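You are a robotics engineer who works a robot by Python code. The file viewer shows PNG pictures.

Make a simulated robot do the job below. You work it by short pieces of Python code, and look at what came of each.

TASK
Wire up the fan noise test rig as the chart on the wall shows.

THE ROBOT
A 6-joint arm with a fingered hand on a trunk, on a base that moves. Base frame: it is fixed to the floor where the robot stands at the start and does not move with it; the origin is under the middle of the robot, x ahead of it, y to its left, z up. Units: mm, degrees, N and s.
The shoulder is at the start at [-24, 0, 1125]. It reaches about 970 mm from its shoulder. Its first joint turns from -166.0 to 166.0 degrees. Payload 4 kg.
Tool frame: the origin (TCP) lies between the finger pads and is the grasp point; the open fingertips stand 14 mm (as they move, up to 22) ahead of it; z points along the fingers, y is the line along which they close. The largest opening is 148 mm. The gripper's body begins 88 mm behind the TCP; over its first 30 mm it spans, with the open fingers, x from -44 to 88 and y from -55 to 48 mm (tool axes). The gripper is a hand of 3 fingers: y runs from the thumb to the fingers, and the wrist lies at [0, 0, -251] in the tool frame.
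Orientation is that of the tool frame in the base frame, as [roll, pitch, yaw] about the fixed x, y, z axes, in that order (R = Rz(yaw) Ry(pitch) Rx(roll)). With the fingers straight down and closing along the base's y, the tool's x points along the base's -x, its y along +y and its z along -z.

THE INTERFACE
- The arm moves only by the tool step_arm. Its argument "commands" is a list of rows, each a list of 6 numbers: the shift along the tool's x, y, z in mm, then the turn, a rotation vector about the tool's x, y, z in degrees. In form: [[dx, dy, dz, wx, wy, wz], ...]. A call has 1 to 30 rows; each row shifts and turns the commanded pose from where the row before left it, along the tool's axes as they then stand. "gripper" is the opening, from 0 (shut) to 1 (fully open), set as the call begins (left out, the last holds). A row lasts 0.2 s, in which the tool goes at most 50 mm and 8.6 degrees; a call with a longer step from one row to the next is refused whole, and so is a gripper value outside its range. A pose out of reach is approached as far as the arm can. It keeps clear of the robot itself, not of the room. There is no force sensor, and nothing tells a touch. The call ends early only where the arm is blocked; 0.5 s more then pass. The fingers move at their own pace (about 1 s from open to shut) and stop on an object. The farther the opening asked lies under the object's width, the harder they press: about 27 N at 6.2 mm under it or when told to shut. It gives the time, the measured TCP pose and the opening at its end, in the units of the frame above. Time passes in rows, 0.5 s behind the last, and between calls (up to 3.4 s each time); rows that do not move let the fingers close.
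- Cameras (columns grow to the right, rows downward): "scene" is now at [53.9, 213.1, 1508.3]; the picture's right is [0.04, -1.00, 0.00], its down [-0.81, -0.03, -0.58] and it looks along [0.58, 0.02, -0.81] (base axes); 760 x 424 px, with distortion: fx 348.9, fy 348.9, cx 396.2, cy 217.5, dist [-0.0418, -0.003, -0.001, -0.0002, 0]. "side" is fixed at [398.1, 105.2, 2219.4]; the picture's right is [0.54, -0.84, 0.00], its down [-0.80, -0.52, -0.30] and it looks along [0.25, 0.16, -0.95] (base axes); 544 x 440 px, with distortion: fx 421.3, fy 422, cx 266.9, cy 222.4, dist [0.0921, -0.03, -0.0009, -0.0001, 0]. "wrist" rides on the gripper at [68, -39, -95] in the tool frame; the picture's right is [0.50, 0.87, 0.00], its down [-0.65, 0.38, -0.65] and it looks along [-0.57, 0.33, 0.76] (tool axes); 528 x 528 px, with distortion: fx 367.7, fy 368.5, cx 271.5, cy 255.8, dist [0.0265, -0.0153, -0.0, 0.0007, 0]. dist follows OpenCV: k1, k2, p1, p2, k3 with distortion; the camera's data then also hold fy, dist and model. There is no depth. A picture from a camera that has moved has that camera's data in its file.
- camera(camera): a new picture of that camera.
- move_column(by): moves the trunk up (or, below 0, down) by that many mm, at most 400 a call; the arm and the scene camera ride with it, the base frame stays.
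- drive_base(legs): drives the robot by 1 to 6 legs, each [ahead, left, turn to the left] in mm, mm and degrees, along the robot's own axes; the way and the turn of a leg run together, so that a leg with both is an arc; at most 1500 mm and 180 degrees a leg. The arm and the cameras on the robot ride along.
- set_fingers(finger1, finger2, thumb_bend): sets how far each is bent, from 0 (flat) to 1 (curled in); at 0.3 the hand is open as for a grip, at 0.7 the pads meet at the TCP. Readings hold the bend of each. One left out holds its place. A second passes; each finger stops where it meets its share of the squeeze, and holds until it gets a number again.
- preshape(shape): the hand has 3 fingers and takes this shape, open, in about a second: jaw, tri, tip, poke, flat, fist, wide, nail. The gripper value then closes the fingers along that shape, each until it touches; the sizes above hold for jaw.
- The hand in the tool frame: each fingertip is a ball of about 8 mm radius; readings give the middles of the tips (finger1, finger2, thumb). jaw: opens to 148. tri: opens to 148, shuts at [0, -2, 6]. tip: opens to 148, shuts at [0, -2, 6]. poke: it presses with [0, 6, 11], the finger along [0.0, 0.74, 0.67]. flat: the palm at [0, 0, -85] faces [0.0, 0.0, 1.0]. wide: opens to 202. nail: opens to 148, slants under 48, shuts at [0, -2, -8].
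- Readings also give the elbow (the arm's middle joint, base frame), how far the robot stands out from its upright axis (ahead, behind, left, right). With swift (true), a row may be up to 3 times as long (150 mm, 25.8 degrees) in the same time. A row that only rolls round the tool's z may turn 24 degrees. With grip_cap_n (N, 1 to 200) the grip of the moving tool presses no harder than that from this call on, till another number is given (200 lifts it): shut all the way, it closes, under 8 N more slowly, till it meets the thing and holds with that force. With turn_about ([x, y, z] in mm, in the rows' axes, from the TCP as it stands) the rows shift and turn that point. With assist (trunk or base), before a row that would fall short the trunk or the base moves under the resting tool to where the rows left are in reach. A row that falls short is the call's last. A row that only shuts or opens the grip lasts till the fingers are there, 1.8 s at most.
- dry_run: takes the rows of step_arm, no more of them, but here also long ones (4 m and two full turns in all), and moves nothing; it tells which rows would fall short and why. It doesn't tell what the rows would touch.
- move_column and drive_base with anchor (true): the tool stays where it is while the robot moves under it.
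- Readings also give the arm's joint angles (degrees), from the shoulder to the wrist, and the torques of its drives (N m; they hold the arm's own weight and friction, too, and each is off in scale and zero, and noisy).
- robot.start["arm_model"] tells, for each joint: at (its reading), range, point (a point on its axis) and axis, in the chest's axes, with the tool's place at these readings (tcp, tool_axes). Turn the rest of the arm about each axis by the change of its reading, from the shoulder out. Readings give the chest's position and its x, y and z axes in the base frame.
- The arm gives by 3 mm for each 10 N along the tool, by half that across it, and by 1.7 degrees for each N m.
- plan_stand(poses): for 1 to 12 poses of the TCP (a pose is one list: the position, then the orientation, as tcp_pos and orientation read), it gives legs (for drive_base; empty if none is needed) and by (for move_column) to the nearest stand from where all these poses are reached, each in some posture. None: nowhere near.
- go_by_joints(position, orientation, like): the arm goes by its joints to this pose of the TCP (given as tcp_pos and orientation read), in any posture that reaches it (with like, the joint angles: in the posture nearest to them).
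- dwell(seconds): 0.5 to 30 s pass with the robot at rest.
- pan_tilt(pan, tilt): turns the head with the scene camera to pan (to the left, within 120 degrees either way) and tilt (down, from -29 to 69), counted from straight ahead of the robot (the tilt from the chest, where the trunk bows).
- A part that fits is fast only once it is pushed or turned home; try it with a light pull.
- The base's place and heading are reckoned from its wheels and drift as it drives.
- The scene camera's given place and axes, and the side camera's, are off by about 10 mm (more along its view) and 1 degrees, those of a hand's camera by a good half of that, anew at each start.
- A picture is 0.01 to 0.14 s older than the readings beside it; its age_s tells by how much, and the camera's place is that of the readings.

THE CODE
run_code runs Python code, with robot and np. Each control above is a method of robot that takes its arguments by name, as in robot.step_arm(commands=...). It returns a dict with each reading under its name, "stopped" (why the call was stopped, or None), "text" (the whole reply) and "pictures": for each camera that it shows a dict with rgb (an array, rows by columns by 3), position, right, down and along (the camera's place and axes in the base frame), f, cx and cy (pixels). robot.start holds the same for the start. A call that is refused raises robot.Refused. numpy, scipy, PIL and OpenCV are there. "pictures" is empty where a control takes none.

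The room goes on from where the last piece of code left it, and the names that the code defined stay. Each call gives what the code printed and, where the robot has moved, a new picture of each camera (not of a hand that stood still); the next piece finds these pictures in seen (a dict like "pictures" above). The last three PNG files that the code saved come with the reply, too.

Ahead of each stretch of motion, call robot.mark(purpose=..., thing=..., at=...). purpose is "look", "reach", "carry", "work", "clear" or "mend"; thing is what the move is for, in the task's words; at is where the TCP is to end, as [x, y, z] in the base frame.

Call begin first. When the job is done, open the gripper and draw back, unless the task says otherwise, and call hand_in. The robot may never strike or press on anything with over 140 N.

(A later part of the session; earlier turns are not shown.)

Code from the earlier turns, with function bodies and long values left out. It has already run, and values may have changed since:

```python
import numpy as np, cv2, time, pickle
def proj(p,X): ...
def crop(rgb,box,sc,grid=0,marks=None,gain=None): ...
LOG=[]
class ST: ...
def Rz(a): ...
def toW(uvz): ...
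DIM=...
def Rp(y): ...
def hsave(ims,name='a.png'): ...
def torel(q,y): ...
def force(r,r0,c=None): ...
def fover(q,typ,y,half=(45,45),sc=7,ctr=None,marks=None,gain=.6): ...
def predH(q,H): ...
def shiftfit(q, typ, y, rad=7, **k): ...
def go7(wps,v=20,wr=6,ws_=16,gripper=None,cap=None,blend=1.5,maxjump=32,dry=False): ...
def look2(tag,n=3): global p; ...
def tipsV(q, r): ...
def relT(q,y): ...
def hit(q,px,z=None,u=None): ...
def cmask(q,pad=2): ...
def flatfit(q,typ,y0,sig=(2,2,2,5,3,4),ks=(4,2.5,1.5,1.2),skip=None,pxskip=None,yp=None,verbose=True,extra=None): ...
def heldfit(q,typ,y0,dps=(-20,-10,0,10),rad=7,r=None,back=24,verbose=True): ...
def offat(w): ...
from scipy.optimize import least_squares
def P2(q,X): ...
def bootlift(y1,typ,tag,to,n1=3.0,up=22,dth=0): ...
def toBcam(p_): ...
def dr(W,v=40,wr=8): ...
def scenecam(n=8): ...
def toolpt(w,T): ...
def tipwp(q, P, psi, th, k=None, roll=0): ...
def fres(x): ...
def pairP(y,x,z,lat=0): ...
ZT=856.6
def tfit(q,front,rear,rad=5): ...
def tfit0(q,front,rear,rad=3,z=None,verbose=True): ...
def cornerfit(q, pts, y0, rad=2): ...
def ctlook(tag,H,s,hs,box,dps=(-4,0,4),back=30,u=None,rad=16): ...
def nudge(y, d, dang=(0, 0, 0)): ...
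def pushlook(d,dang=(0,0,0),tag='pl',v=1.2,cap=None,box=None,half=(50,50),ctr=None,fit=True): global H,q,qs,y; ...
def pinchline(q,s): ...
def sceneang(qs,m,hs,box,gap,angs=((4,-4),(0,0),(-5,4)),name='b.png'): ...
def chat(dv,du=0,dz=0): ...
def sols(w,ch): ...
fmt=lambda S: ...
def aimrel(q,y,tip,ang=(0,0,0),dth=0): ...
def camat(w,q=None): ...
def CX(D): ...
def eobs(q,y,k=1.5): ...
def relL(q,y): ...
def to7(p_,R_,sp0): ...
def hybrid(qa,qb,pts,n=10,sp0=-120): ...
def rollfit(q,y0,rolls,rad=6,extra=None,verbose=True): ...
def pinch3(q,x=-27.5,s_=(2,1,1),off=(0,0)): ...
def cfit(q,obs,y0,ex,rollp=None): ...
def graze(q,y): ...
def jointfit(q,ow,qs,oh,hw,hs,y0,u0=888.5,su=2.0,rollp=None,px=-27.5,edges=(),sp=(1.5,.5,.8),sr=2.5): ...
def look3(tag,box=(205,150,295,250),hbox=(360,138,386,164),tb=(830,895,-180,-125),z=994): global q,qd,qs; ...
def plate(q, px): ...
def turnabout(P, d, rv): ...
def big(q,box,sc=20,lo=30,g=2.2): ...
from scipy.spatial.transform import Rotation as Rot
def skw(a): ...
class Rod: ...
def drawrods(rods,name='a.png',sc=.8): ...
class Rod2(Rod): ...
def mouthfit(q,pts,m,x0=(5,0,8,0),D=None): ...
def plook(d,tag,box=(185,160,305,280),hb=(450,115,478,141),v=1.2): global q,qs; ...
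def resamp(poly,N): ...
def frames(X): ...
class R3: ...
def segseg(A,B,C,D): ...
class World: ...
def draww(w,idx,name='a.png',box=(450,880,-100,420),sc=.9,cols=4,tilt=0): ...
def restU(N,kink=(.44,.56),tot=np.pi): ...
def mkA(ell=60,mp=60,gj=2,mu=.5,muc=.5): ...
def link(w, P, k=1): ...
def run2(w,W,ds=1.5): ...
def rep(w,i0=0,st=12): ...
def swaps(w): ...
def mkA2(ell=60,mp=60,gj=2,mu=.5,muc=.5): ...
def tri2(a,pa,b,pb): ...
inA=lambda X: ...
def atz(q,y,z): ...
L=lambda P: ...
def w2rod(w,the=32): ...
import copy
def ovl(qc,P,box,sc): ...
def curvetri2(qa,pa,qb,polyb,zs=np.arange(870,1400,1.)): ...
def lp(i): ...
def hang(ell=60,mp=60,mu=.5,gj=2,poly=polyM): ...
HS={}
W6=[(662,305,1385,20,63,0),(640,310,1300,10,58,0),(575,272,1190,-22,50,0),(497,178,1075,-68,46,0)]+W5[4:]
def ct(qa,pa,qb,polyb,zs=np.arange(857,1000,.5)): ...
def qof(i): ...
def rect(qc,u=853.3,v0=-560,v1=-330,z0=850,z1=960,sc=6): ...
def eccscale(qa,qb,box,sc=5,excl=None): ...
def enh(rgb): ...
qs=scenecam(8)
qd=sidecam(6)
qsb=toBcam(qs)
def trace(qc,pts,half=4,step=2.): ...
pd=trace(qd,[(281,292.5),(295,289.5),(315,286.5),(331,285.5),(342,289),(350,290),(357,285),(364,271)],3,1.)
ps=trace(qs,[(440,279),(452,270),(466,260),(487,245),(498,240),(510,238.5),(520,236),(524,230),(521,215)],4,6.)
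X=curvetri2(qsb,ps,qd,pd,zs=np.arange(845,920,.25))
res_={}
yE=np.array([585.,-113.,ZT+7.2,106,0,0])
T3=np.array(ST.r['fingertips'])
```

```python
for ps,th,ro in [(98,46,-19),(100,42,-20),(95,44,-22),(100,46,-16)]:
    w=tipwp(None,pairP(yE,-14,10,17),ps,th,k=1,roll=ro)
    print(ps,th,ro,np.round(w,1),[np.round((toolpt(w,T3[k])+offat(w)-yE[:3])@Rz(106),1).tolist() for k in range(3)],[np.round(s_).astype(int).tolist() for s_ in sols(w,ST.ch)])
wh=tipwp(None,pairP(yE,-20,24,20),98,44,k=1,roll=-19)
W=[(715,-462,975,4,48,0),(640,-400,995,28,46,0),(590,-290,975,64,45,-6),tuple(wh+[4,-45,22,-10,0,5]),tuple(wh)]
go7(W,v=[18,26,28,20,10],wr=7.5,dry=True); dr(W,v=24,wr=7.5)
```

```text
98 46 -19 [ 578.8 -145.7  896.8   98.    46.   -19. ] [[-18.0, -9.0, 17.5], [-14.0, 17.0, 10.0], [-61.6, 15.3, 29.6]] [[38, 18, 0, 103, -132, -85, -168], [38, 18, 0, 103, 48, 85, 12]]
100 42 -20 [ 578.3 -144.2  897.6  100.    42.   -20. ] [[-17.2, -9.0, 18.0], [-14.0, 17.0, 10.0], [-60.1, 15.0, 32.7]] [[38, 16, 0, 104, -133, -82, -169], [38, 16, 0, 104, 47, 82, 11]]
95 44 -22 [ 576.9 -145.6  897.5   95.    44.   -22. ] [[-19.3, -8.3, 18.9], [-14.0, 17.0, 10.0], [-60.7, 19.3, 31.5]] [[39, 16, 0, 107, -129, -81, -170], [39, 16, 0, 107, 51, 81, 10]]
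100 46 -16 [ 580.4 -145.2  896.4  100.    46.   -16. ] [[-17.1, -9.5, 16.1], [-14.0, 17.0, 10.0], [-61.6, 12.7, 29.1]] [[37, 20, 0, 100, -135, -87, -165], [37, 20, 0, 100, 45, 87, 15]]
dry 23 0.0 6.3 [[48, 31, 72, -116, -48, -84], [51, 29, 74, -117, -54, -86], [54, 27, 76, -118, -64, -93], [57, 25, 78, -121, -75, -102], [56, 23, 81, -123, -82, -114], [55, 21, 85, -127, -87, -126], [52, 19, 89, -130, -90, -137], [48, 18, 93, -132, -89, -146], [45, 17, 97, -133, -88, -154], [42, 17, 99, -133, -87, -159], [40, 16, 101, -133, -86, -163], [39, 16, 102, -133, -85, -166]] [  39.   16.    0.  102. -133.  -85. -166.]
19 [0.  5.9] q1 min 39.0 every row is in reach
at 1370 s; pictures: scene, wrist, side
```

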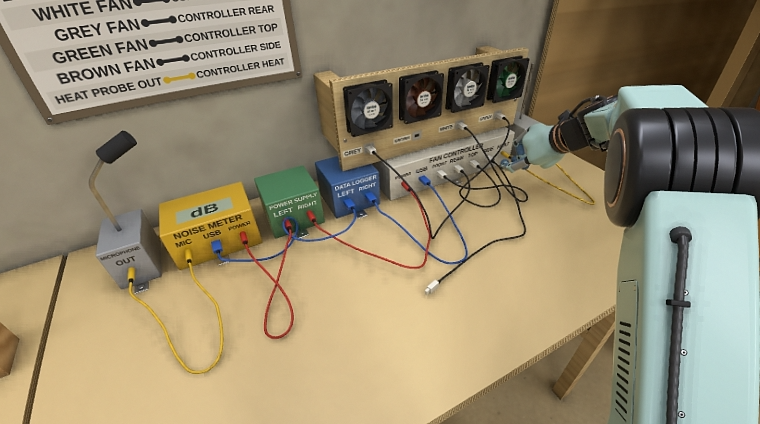

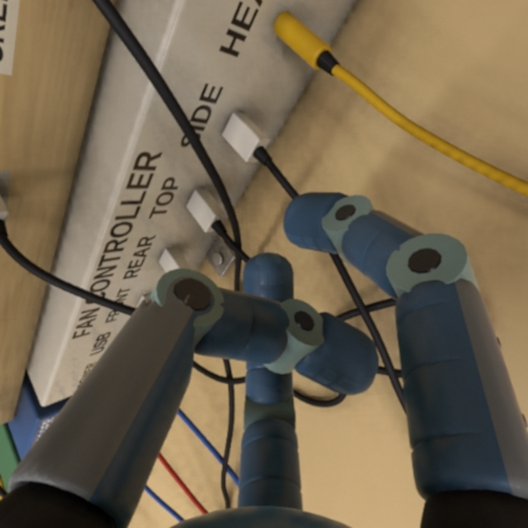

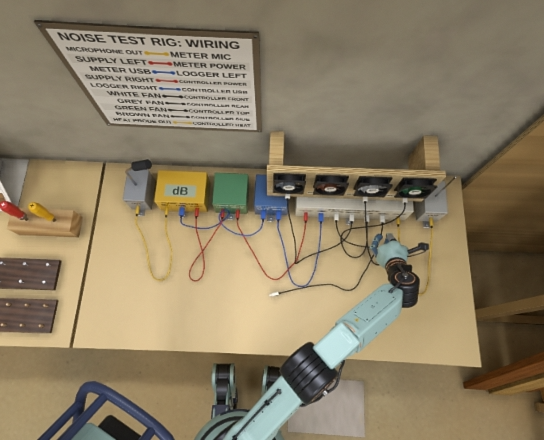

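```python
robot.mark(purpose='reach',thing=ST.thing,at=[float(a) for a in np.round(toW(wh[:3]),0)])
r=go7(W,v=[18,26,28,20,10],wr=7.5)
q=look2('t1',5); qs=scenecam(4)
crop(q['rgb'],(170,90,370,290),5,grid=10).save('a.png'); print(P2(q,yE[:3]))
```

```text
t 1375.3 23 rows; at [ 577.41 -151.68  911.15   98.     44.    -19.  ] -120.0 err [ 0.7   1.13 -1.21  0.12 -0.1  -0.1 ] q [38.6, 16.6, 0.0, 102.4, -133.1, -84.7, -166.4]
[278.69 212.91]
at 1375 s; pictures: scene, wrist, side, a.png
```

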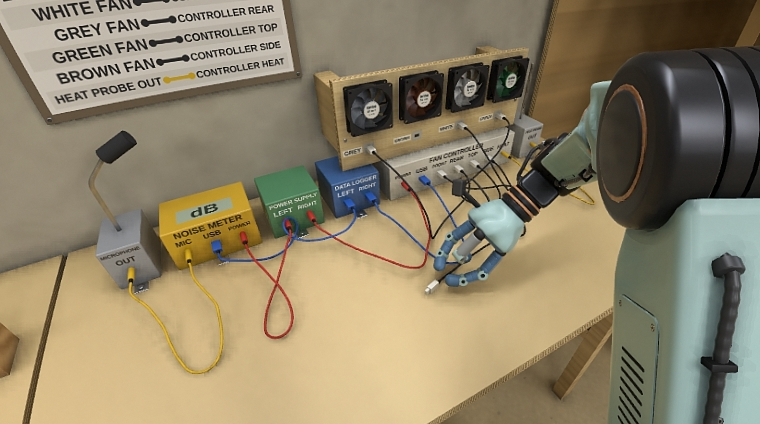

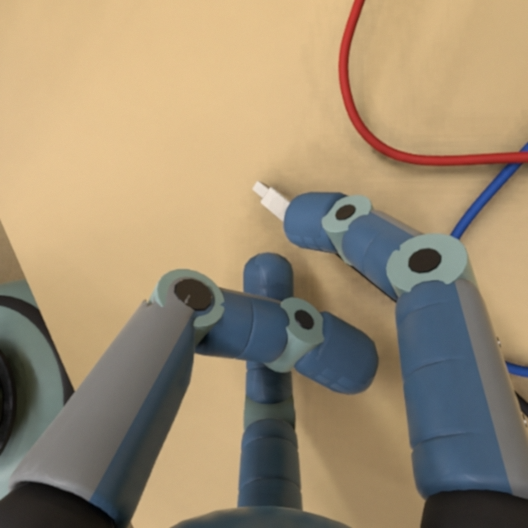

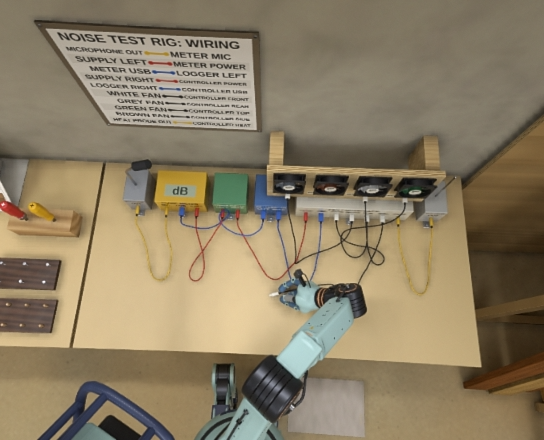

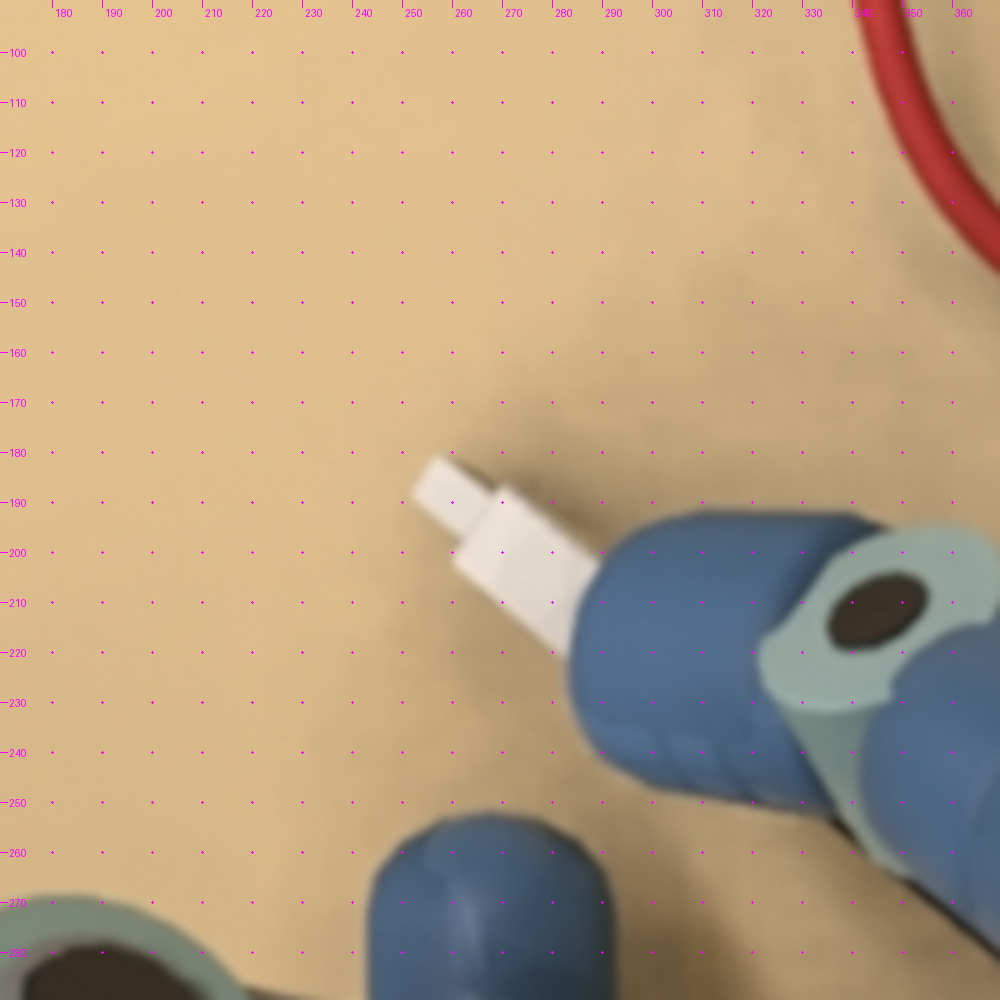

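```python
a_=hit(q,(265,194.5),z=ZT+14.4); b_=hit(q,(286,211.7),z=ZT+14.4); ps_=np.degrees(np.arctan2(*(a_-b_)[[1,0]])); print(a_,ps_,np.linalg.norm(hit(q,(270,187),z=ZT+14.4)-hit(q,(260,202),z=ZT+14.4)))
yE=np.r_[a_[:2],ZT+7.2,ps_,0,0]
V=tipsV(q,ST.r); print(np.round((V-yE[:3])@Rz(ps_),1))
w1=tipwp(q,pairP(yE,-12,9,15.5),98,44,k=1,roll=-19); w2=tipwp(q,pairP(yE,-12,9,3),98,44,k=1,roll=-19)
print(w1,w2)
for w in (w1,w2): print([np.round((toolpt(w,T3[k])-toolpt(ST.w,T3[k])+V[k]-yE[:3])@Rz(ps_),1).tolist() for k in range(3)],[np.round(s_).astype(int).tolist() for s_ in sols(w,ST.ch)])
fover(q,'w',np.r_[yE[:4],0,-90],half=(50,50),sc=8).save('a.png')
```

```text
[ 584.41 -109.48  871.  ] 105.49044341780647 8.212557692063966
[[-30.6  -5.4  29.1]
 [-26.9  20.6  21.6]
 [-73.8  19.   42.8]]
[ 578.39 -135.97  898.56   98.     44.    -19.  ] [ 590.43 -132.63  898.56   98.     44.    -19.  ]
[[-15.8, -10.5, 16.5], [-12.0, 15.5, 9.0], [-58.9, 13.8, 30.2]] [[37, 16, 0, 105, -132, -82, -167], [37, 16, 0, 105, 48, 82, 13]]
[[-15.8, -23.0, 16.5], [-12.0, 3.0, 9.0], [-58.9, 1.3, 30.2]] [[36, 17, 0, 103, -132, -82, -166], [36, 17, 0, 103, 48, 82, 14]]
at 1375 s; pictures: a.png
```

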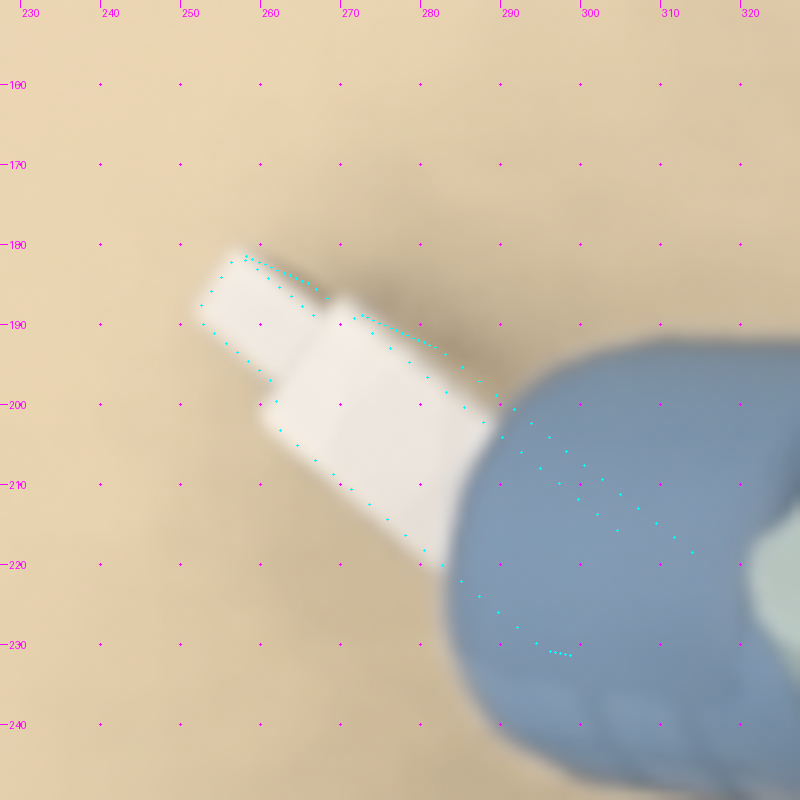

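```python
w2=tipwp(q,pairP(yE,-12,9,.8),98,44,k=1,roll=-19)
robot.mark(purpose='work',thing=ST.thing,at=[float(a) for a in np.round(toW(w2[:3]),0)])
r=go7([w1,w2],v=[6,3.5],wr=4,blend=.8)
q=look2('t2',5); qs=scenecam(6)
hsave([crop(q['rgb'],(170,90,370,290),4.2,grid=10),crop(qs['rgb'],(405,255,475,310),14)],'a.png')
```

```text
t 1377.4 9 rows; at [ 592.55 -132.04  898.56   98.     44.    -19.  ] -120.0 err [-0.04  2.01 -0.8  -0.08 -0.2  -0.  ] q [35.4, 17.2, 0.0, 102.9, -131.7, -81.9, -165.4]
at 1377 s; pictures: scene, wrist, side, a.png
```

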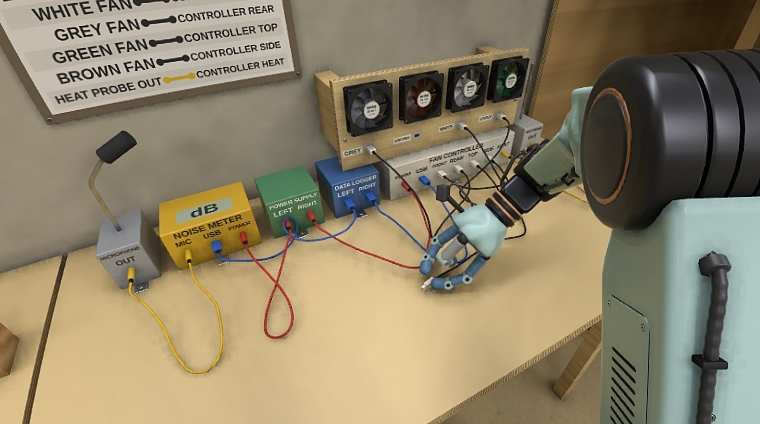

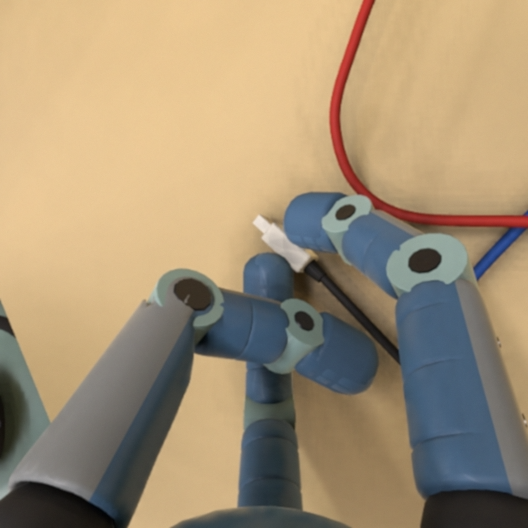

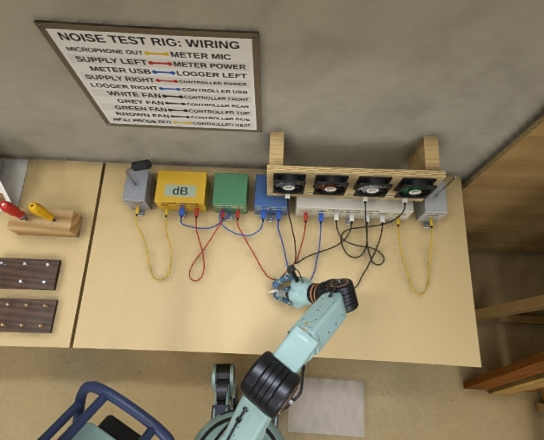

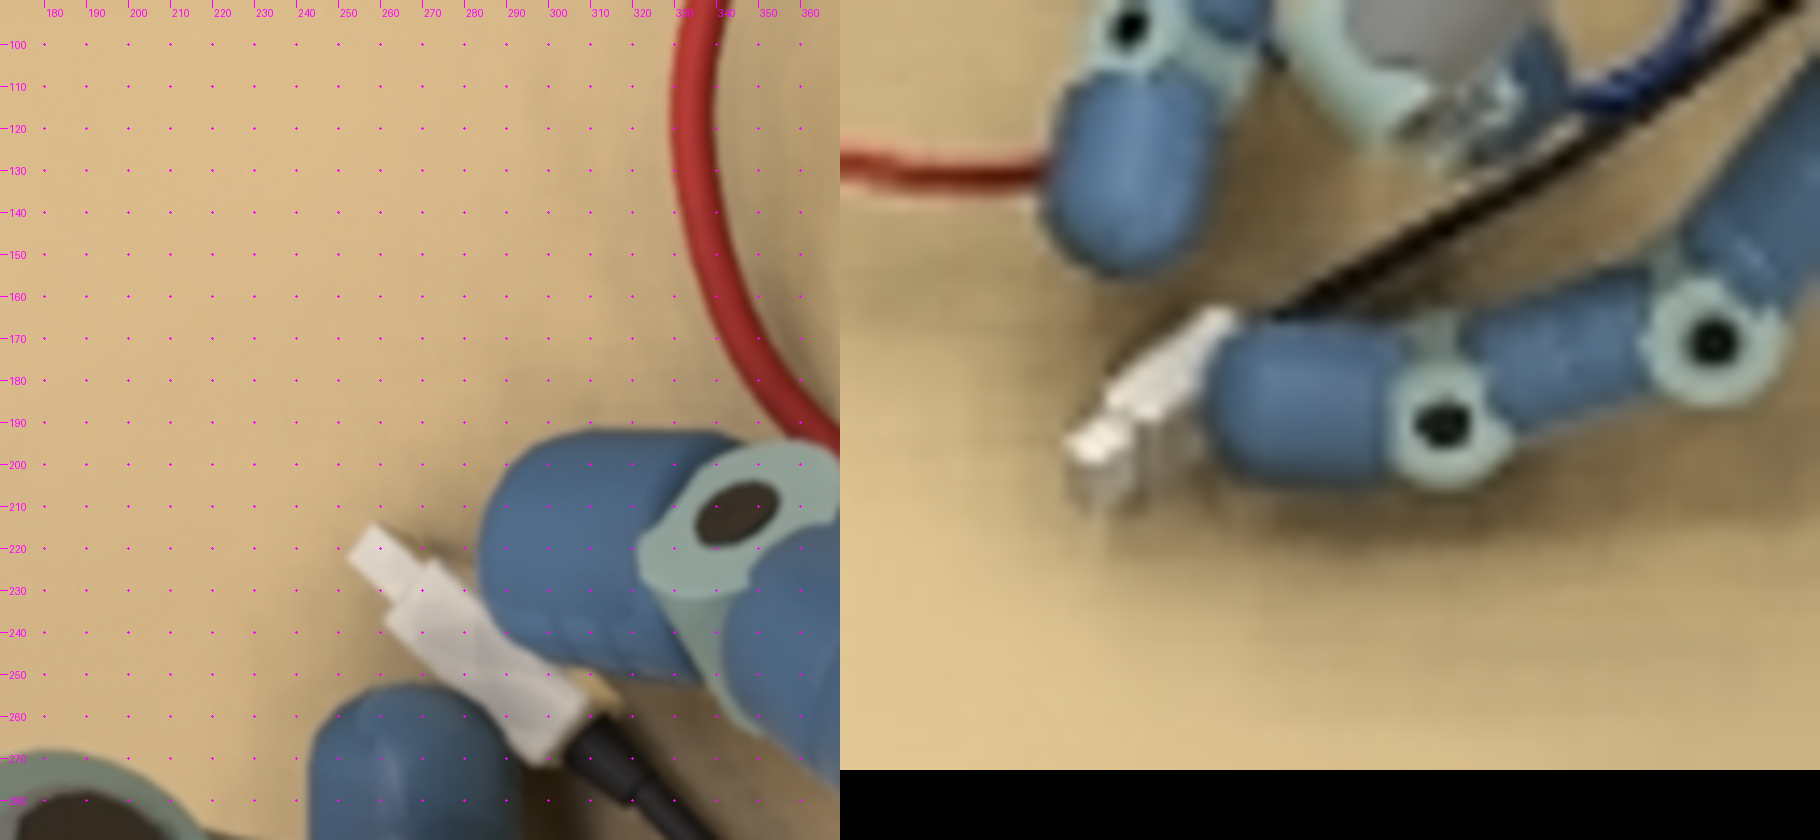

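```python
yF=cornerfit if False else None
a_=hit(q,(267,230),z=ZT+14.4); b_=hit(q,(304,264),z=ZT+14.4); ps_=np.degrees(np.arctan2(*(a_-b_)[[1,0]])); print(a_,b_,ps_,np.linalg.norm(a_-b_))
yE2=np.r_[a_[:2],ZT+7.2,ps_,0,0]
V=tipsV(q,ST.r); print(np.round((V-yE2[:3])@Rz(ps_),1), np.round((yE2[:3]-yE[:3])@Rz(yE[3]),1))
fover(q,'w',np.r_[yE2[:4],0,-90],half=(50,50),sc=8).save('a.png')
print(force(ST.r,LOG[-2]['r'])[0])
```

```text
[ 594.97 -109.52  871.  ] [ 600.04 -130.47  871.  ] 103.60940787737327 21.552277908225708
[[-14.  -14.9  16.7]
 [-11.1  11.2   9.2]
 [-57.8   8.1  30.5]] [ -2.9 -10.2   0. ]
[ 0.43 -0.07  0.06]
at 1377 s; pictures: a.png
```

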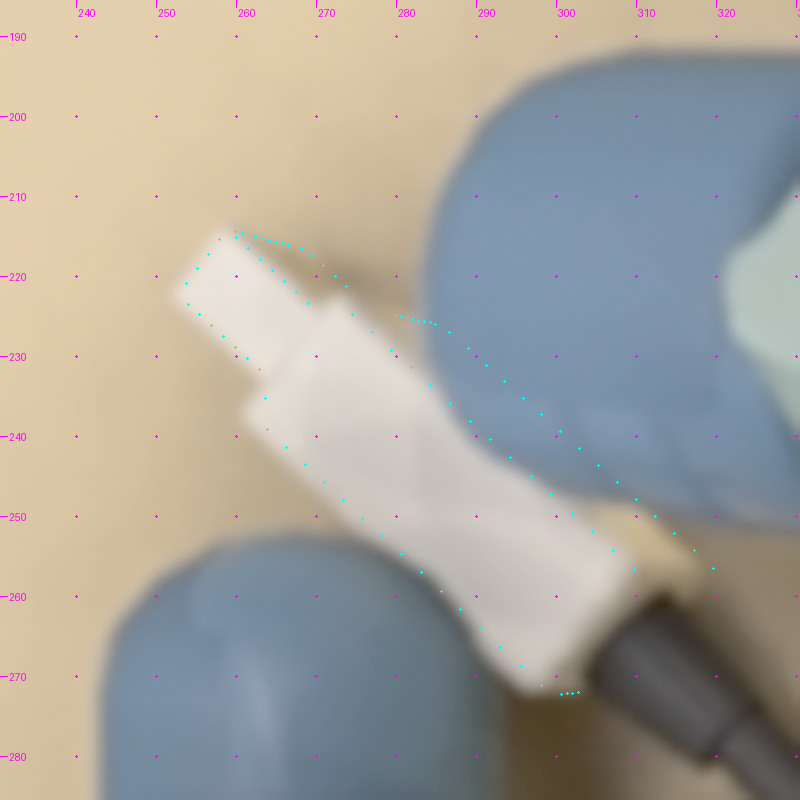

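```python
w0=ST.w.copy(); eL=Rz(ps_)@np.array([0,1.,0])
def stp(l,z): return w0+np.r_[eL*(l-11.2)+[0,0,z-16.4],0,0,0]
robot.mark(purpose='mend',thing=ST.thing,at=[float(a) for a in np.round(toW(stp(-1,20.5)[:3]),0)])
r=go7([stp(13,14),stp(12.6,9.6)],v=4,blend=.5)
r=go7([stp(8,15.4),stp(4,18.9),stp(-1,20.6)],v=3.5,blend=.5)
q=look2('t3',5); qs=scenecam(6)
hsave([crop(q['rgb'],(170,90,370,290),4.2,grid=10),crop(qs['rgb'],(400,252,470,307),14)],'a.png')
```

```text
t 1378.2 3 rows; at [ 591.19 -132.37  891.76   98.     44.    -19.  ] -120.0 err [ 1.74  1.62 -1.71  0.02 -0.   -0.  ] q [35.4, 17.9, 0.0, 103.4, -131.5, -81.2, -166.2]
t 1379.9 7 rows; at [ 604.41 -129.17  902.76   98.     44.    -19.  ] -120.0 err [ 2.62  1.78 -1.91  0.02 -0.1  -0.  ] q [34.3, 17.9, 0.0, 100.8, -131.3, -82.1, -163.6]
at 1380 s; pictures: scene, wrist, side, a.png
```

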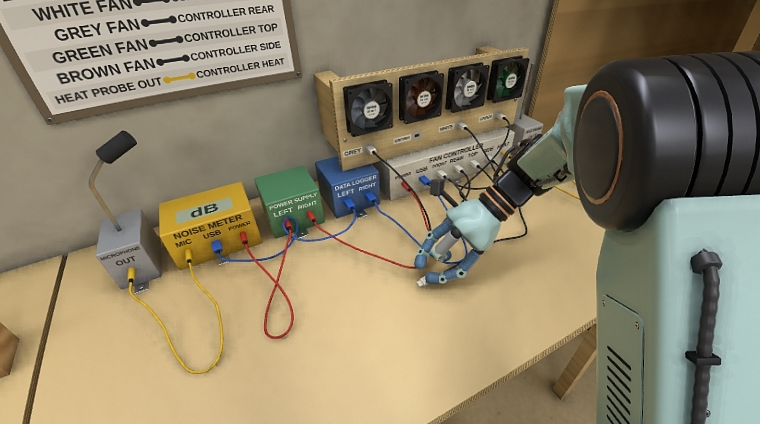

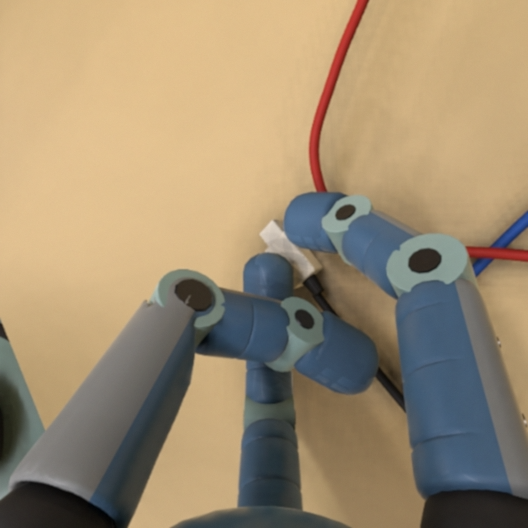

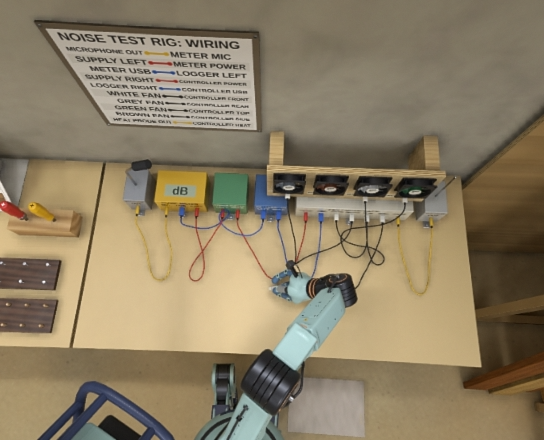

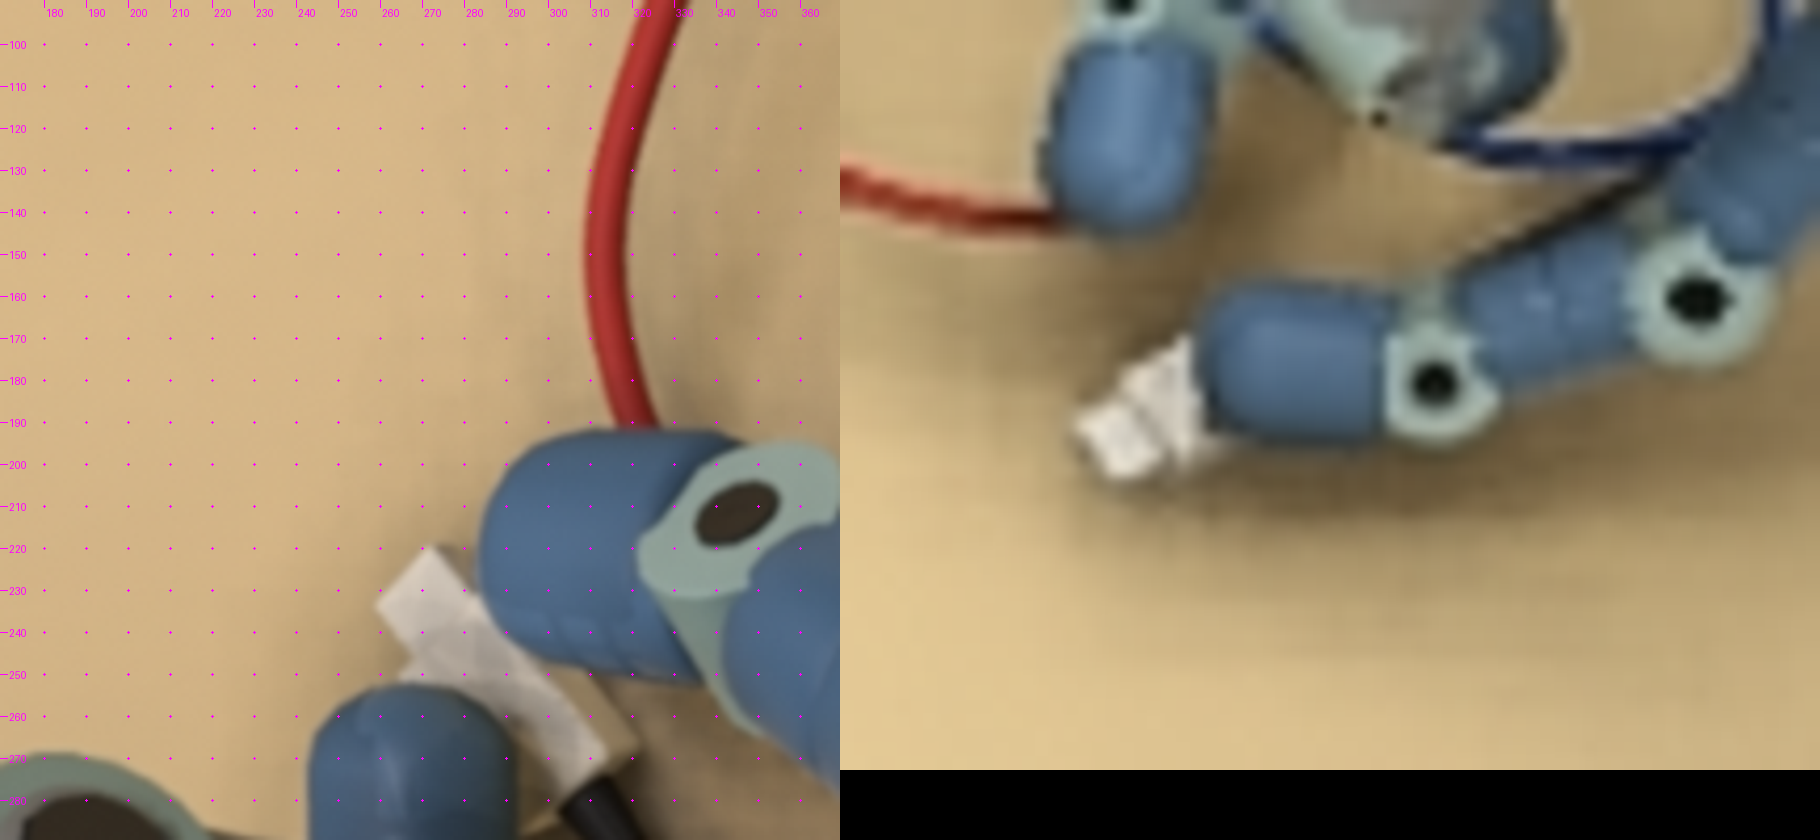

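```python
y=cornerfit(q,{'TR':(271.5,219.3),'TL':(258.8,233),'FL':(264.3,250.5),'RR':(314.3,271)},np.array([606,-108,ZT+4,98,0,0.]))
y=atz(q,y,ZT+4); y[4:]=0
y=shiftfit(q,'w',y,rad=3,sig=(3,3,2,5,.7,1),pxskip=cmask(q)); relT(q,y)
fover(q,'w',y,half=(50,50),sc=8).save('a.png')
y0=y.copy(); y0[4:]=0
wp_=tipwp(q,pairP(y0,-30,11),y[3],46); print(wp_,[np.round(s_).astype(int).tolist() for s_ in sols(wp_,ST.ch)])
```

```text
[ 603.1 -107.   857.3   92.8    3.   -14.9] [ 0.1 -0.1 -0.2  0.3  0.1 -0.2 -0.   0.  -0.2  0.1 -0.5]
flat [ 603.64 -107.62  859.26   94.3    -0.01   -8.62] +- [0.18 0.15 0.55 0.3  0.67 0.99] n 57 med 0.04
tips in plug frame [[-9.8, -24.3, 22.2], [-11.1, 2.8, 18.7], [-56.8, -11.0, 38.1]]
[ 604.42 -149.14  892.56   94.3    46.      0.  ] [[33, 25, 0, 90, -140, -91, -143], [33, 25, 0, 90, 40, 91, 37]]
at 1380 s; pictures: a.png
```

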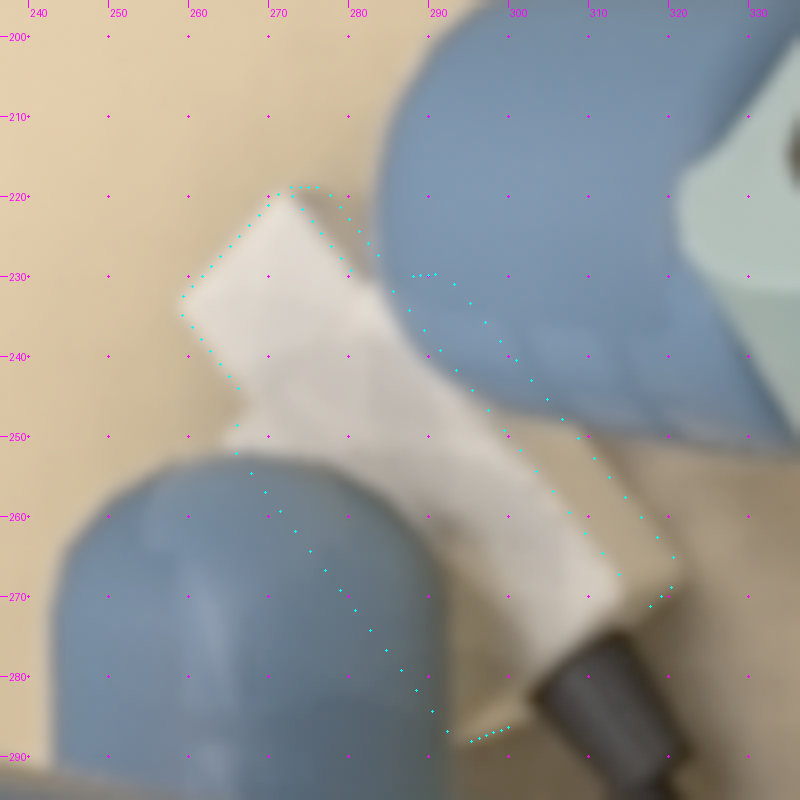

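```python
robot.mark(purpose='reach',thing=ST.thing,at=[float(a) for a in np.round(toW(wp_[:3]-[0,0,9]),0)])
wm=tipwp(q,pairP(y0,-27,17,-2),95,45.5,roll=-4)
r=go7([wm,wp_],v=6,wr=5)
q=look2('t4',5); y=shiftfit(q,'w',y0,rad=6,sig=(3,3,2,5,2,4),pxskip=cmask(q)); relT(q,y)
fover(q,'w',y,half=(65,65),sc=7).save('a.png')
```

```text
t 1381.6 6 rows; at [ 604.42 -149.14  892.56   94.3    46.     -0.  ] -120.0 err [ 0.64  1.61 -0.11  0.12  0.1  -0.  ] q [33.1, 24.8, 0.0, 89.6, -140.1, -90.6, -143.3]
flat [ 601.8  -108.89  862.05   99.83   -8.79   -1.36] +- [0.48 0.4  0.69 0.68 0.96 0.63] n 75 med 0.18
tips in plug frame [[-31.6, -12.0, 2.8], [-29.0, 15.1, 5.4], [-78.9, 5.2, 13.4]]
at 1382 s; pictures: scene, wrist, side, a.png
```

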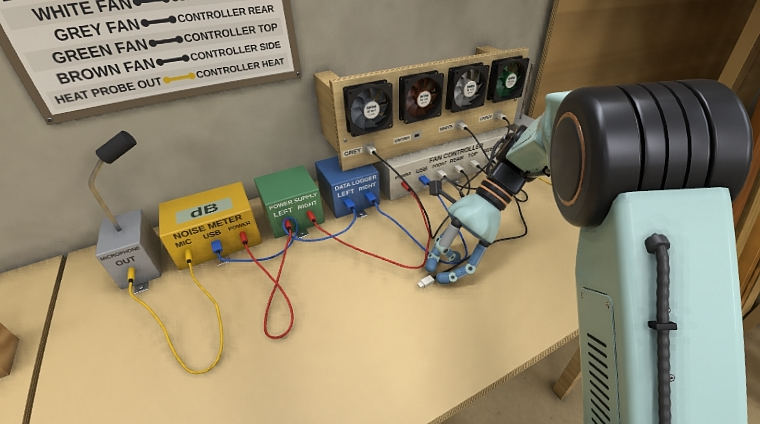

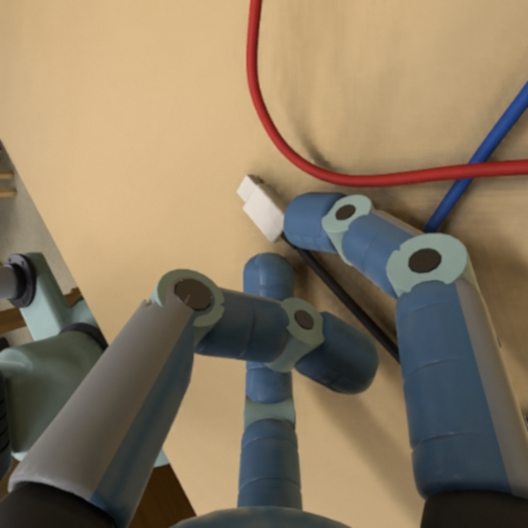

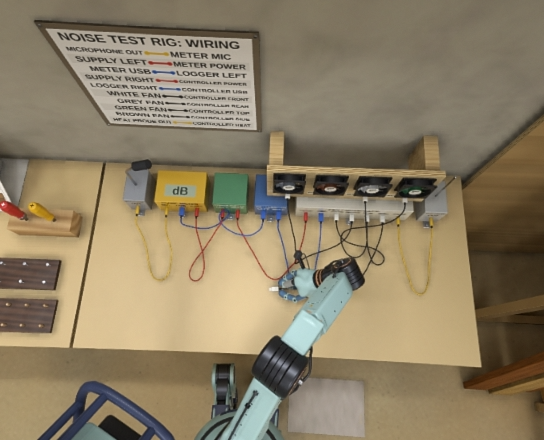

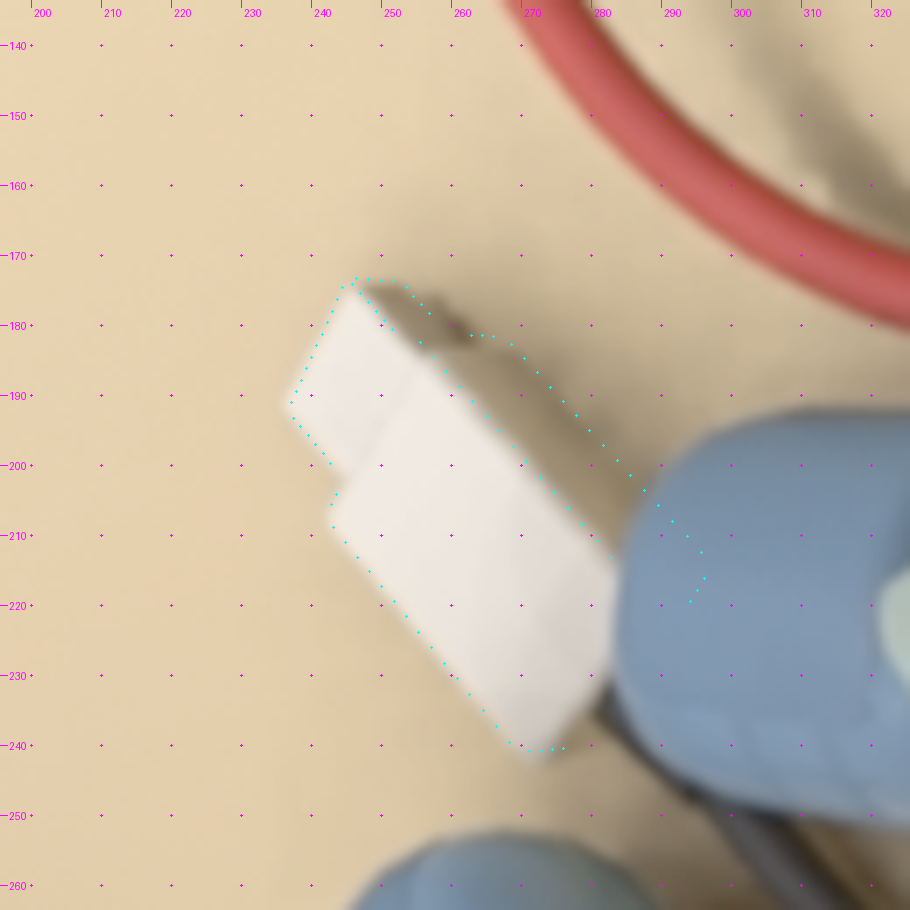

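```python
pts={'TR':(245.3,174.3),'TL':(236,191.3),'FR':(256.5,185),'FL':(241.7,207.3),'RL':(271.5,243.2),'TRb':(253,174)}
yc=cornerfit(q,pts,np.array([602,-108,ZT+4,96,0,0.]))
D=DIM['w']; Xc={'FR':[0,-D['W']/2,D['H']/2],'FL':[0,D['W']/2,D['H']/2],'RL':[-D['L'],D['W']/2,D['H']/2],'TR':[D['Lp'],-D['Wp']/2,D['Hp']/2],'TL':[D['Lp'],D['Wp']/2,D['Hp']/2],'TRb':[D['Lp'],-D['Wp']/2,-D['Hp']/2]}
A=np.array([Xc[k] for k in pts]); U=np.array(list(pts.values()),float)
o=least_squares(lambda y_:np.r_[(proj(q,A@Rp(y_).T+y_[:3])-U).ravel(),y_[4:]/[1.,1.5],(y_[2]-ZT-3.6)/1.5],yc); print(np.round(o.x,1),np.round(o.fun,1)); y=o.x; relT(q,y)
fover(q,'w',y,half=(65,65),sc=7).save('a.png')
```

```text
[ 596.7 -105.3  854.8   92.1    1.9   -2.5] [ 0.5  0.4 -0.1 -0.1 -0.1 -0.3  0.3  0.1 -0.1  0.2 -0.5 -0.1 -0.1  0.1 -0.1]
[ 599.2 -107.4  858.5   93.8   -0.    -0.5] [ 0.5 -0.2 -0.5  0.3  0.1 -1.4 -0.1  0.5  0.1  1.1 -0.3 -0.2 -0.  -0.3 -1.1]
tips in plug frame [[-31.0, -17.6, 11.3], [-31.0, 9.7, 13.0], [-77.7, -5.1, 28.6]]
at 1382 s; pictures: a.png
```

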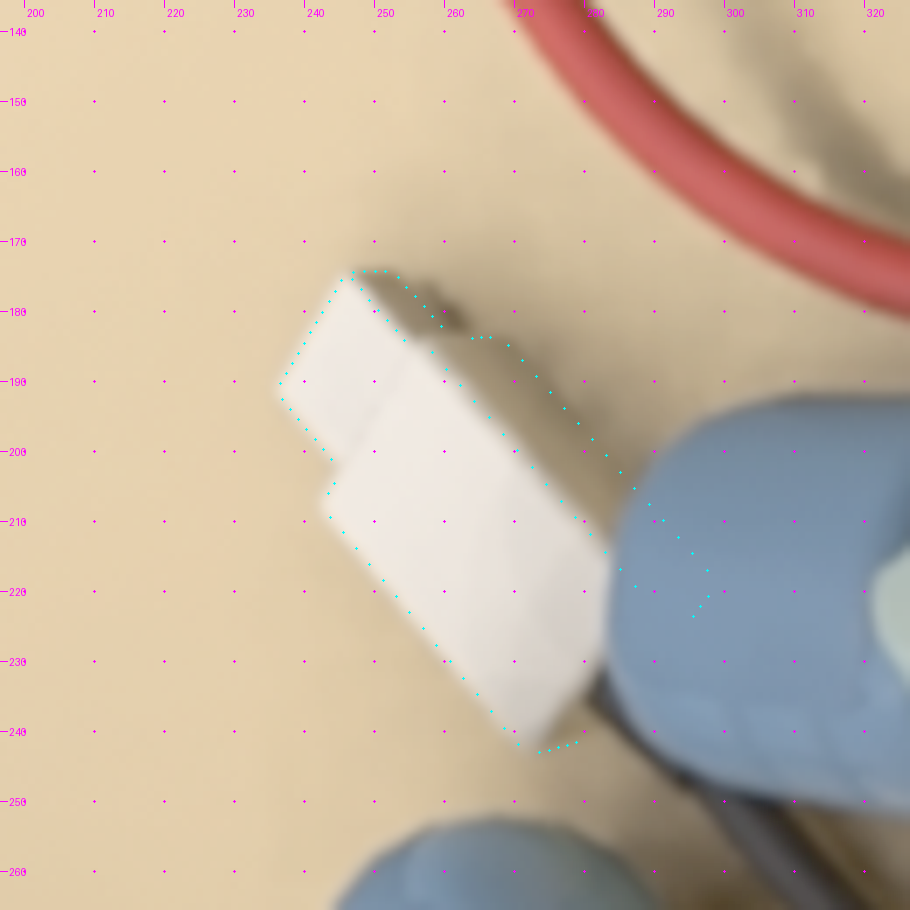

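```python
y=atz(q,y,859.6); rA=ST.r
w5=tipwp(q,pairP(y,-29.3,3.2),y[3],46); print(w5)
r=go7([w5],v=3.5,wr=2.5); F=force(r,rA)[0]; print(F,np.array(r['fingertips'])[:2].ravel())
q=look2('t5',5); y1=flatfit(q,'w',y,sig=(3,3,2,3,.5,1),ks=(2,1.5,1.2),pxskip=cmask(q)); relT(q,y1)
hsave([fover(q,'w',y1,half=(75,75),sc=5,ctr=(260,205)),crop(lp(564),(185,130,335,280),5,grid=10)],'a.png')
```

```text
[ 601.14 -148.34  884.65   93.82   46.      0.  ]
t 1382.9 4 rows; at [ 601.14 -148.34  884.65   93.82   46.     -0.  ] -120.0 err [ 0.15  0.84 -1.78  0.1  -0.1  -0.  ] q [33.2, 24.9, 0.0, 91.1, -139.8, -89.3, -144.1]
[-0.67  0.61 -2.63] [ 13.4   7.    6.2 -12.9   6.9   5.5]
flat [ 598.91 -106.74  857.26   93.16   -0.16    1.67] +- [0.43 0.38 0.59 0.43 0.48 0.68] n 77 med 0.21
tips in plug frame [[-30.6, -15.3, 6.4], [-31.4, 11.0, 6.2], [-78.5, -2.1, 21.6]]
at 1383 s; pictures: scene, wrist, side, a.png
```

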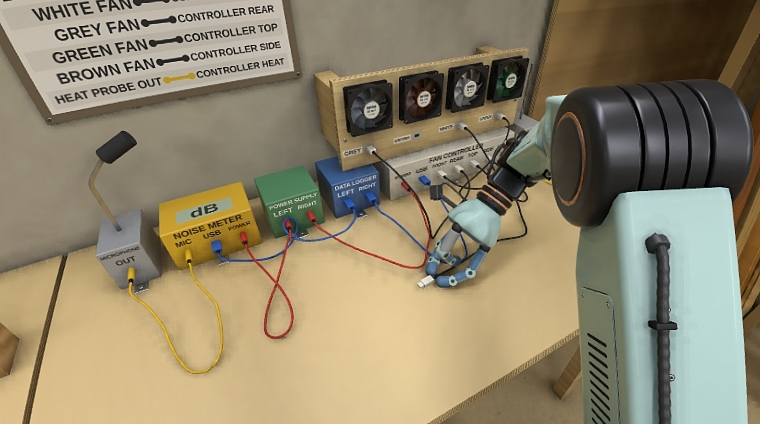

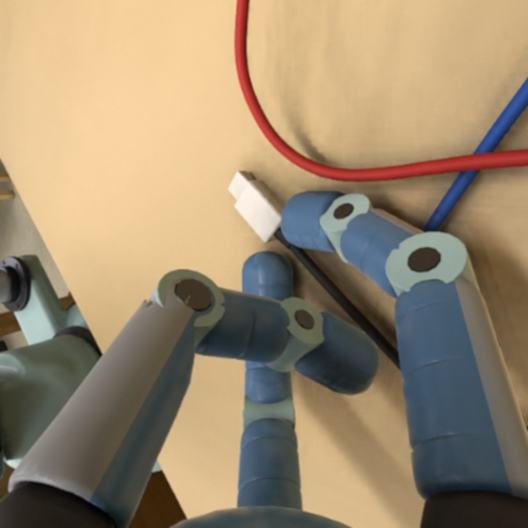

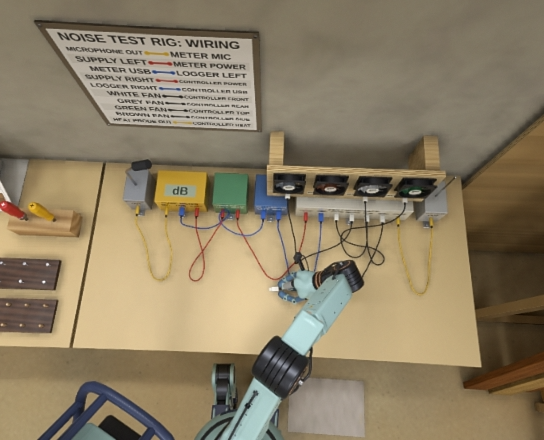

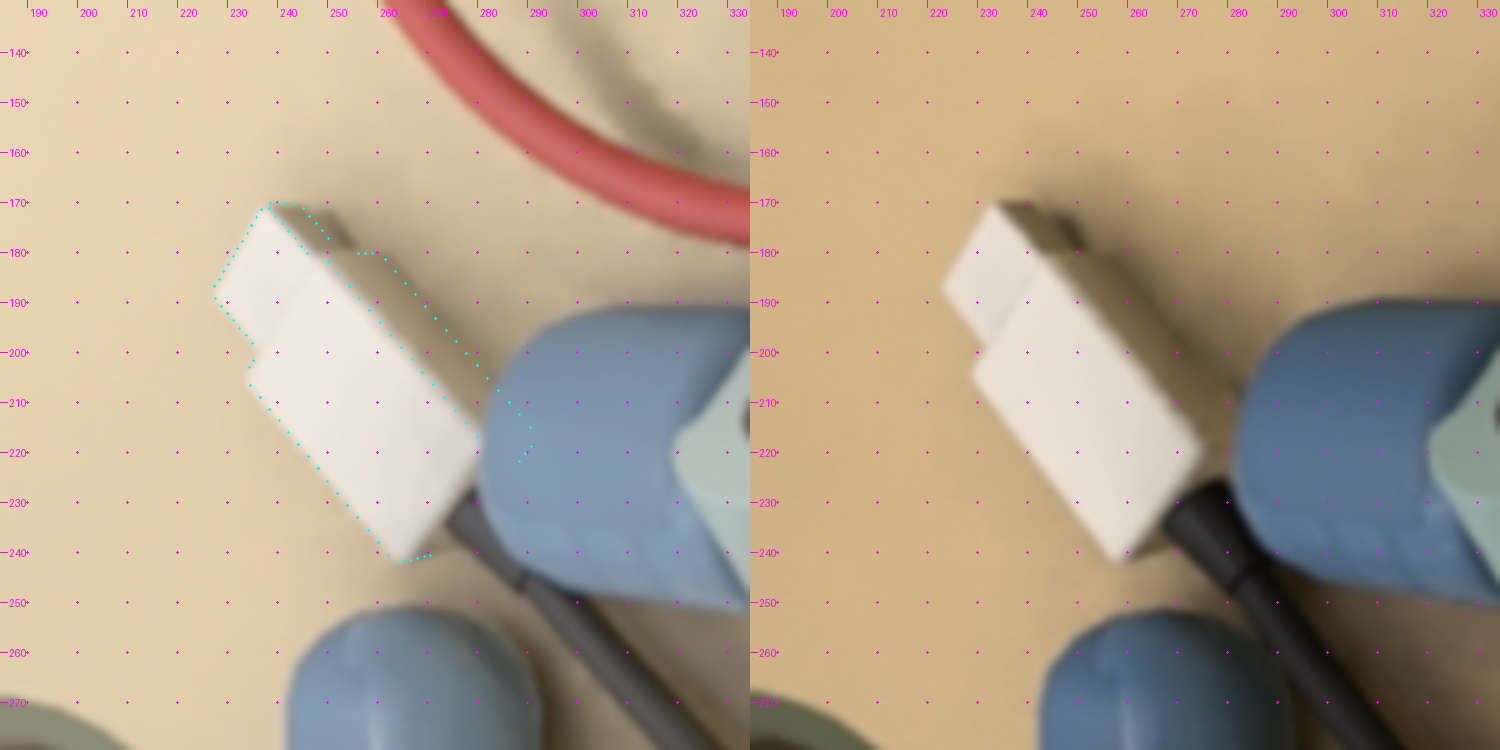

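```python
r=go7([ST.w+[.3,0,-1.6,0,0,0]],v=4); F=force(r,rA)[0]; print(F,np.array(r['fingertips'])[:2].ravel())
if F[2]>-3.8:
    r=go7([ST.w+[0,0,-1.2,0,0,0]],v=4); F=force(r,rA)[0]; print(F,np.array(r['fingertips'])[:2].ravel())
q=look2('t6',3); y1=shiftfit(q,'w',atz(q,y1,859.6),rad=3,sig=(2,2,1,3,.5,1),pxskip=cmask(q)); relT(q,y1)
H=torel(q,y1)
r=bootlift(y1,'w','t7',(845,-275,1010))
q=look2('t7',5); y=heldfit(q,'w',predH(q,H),dps=(-10,0,10),rad=7,back=29); H=torel(q,y)
T=np.array(ST.r['fingertips']); print('gap',np.linalg.norm(T[0]-T[1]))
fover(q,'w',y,half=(65,65),sc=6).save('a.png')
```

```text
t 1383.8 2 rows; at [ 601.44 -148.34  883.05   93.82   46.     -0.  ] -120.0 err [-0.13  0.48 -0.58  0.2  -0.1  -0.1 ] q [33.2, 24.9, 0.0, 91.0, -139.9, -89.3, -144.1]
[-0.15  0.86 -3.74] [ 12.9   6.8   3.7 -12.7   6.4   6.1]
t 1384.3 2 rows; at [ 601.44 -148.34  881.85   93.82   46.     -0.  ] -120.0 err [ 0.26  0.94  1.02  0.2  -0.1  -0.1 ] q [33.2, 24.9, 0.0, 91.0, -139.8, -89.3, -144.0]
[ 0.41  0.63 -6.57] [ 13.    6.3   5.3 -12.7   6.4   6.1]
flat [ 601.45 -108.9   860.27   95.14   -1.91   -0.1 ] +- [0.42 0.36 0.59 0.79 1.14 0.64] n 77 med 0.22
tips in plug frame [[-29.0, -12.1, 3.1], [-28.0, 13.6, 2.5], [-77.4, 2.3, 17.2]]
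[[7.2, 2.0, 1.5], [-6.4, 1.7, 2.7], [-0.5, 28.5, -40.2]]
t 1386.5 5 rows; at [ 601.44 -148.34  884.85   93.82   46.     -0.  ] -120.0 err [ 1.61  0.48 -1.59  0.1  -0.   -0.1 ] q [33.2, 24.9, 0.0, 90.8, -139.9, -89.4, -143.9]
[[7.2, 2.0, 1.5], [-6.4, 1.7, 2.7], [-0.5, 28.5, -40.2]]
t 1387.7 5 rows; at [ 601.44 -148.34  889.85   93.82   46.     -0.  ] -120.0 err [ 1.87  2.06 -1.2   0.2   0.1  -0.1 ] q [33.2, 24.5, 0.0, 90.6, -139.9, -89.9, -143.5]
[[7.2, 2.0, 1.5], [-6.4, 1.7, 2.7], [-0.5, 28.5, -40.2]]
t 1389.0 5 rows; at [ 601.44 -148.34  903.85   93.82   46.     -0.  ] -120.0 err [ 2.11  2.28 -1.29  0.1   0.   -0.  ] q [33.4, 23.5, 0.0, 90.0, -139.9, -91.3, -142.6]
[[7.2, 2.0, 1.5], [-6.4, 1.7, 2.7], [-0.5, 28.5, -40.2]]
flat [ 601.59 -106.87  883.3    94.06   -2.47    0.31] +- [0.45 0.47 0.61 0.82 1.17 0.58] n 75 med 0.08
score 40.0 [[-30.0, -6.8, 4.4], [-28.9, 6.8, 3.8], [-78.8, 1.1, 12.2]] th_eff 48.5
gap 13.656134152826708
at 1389 s; pictures: scene, wrist, side, a.png
```

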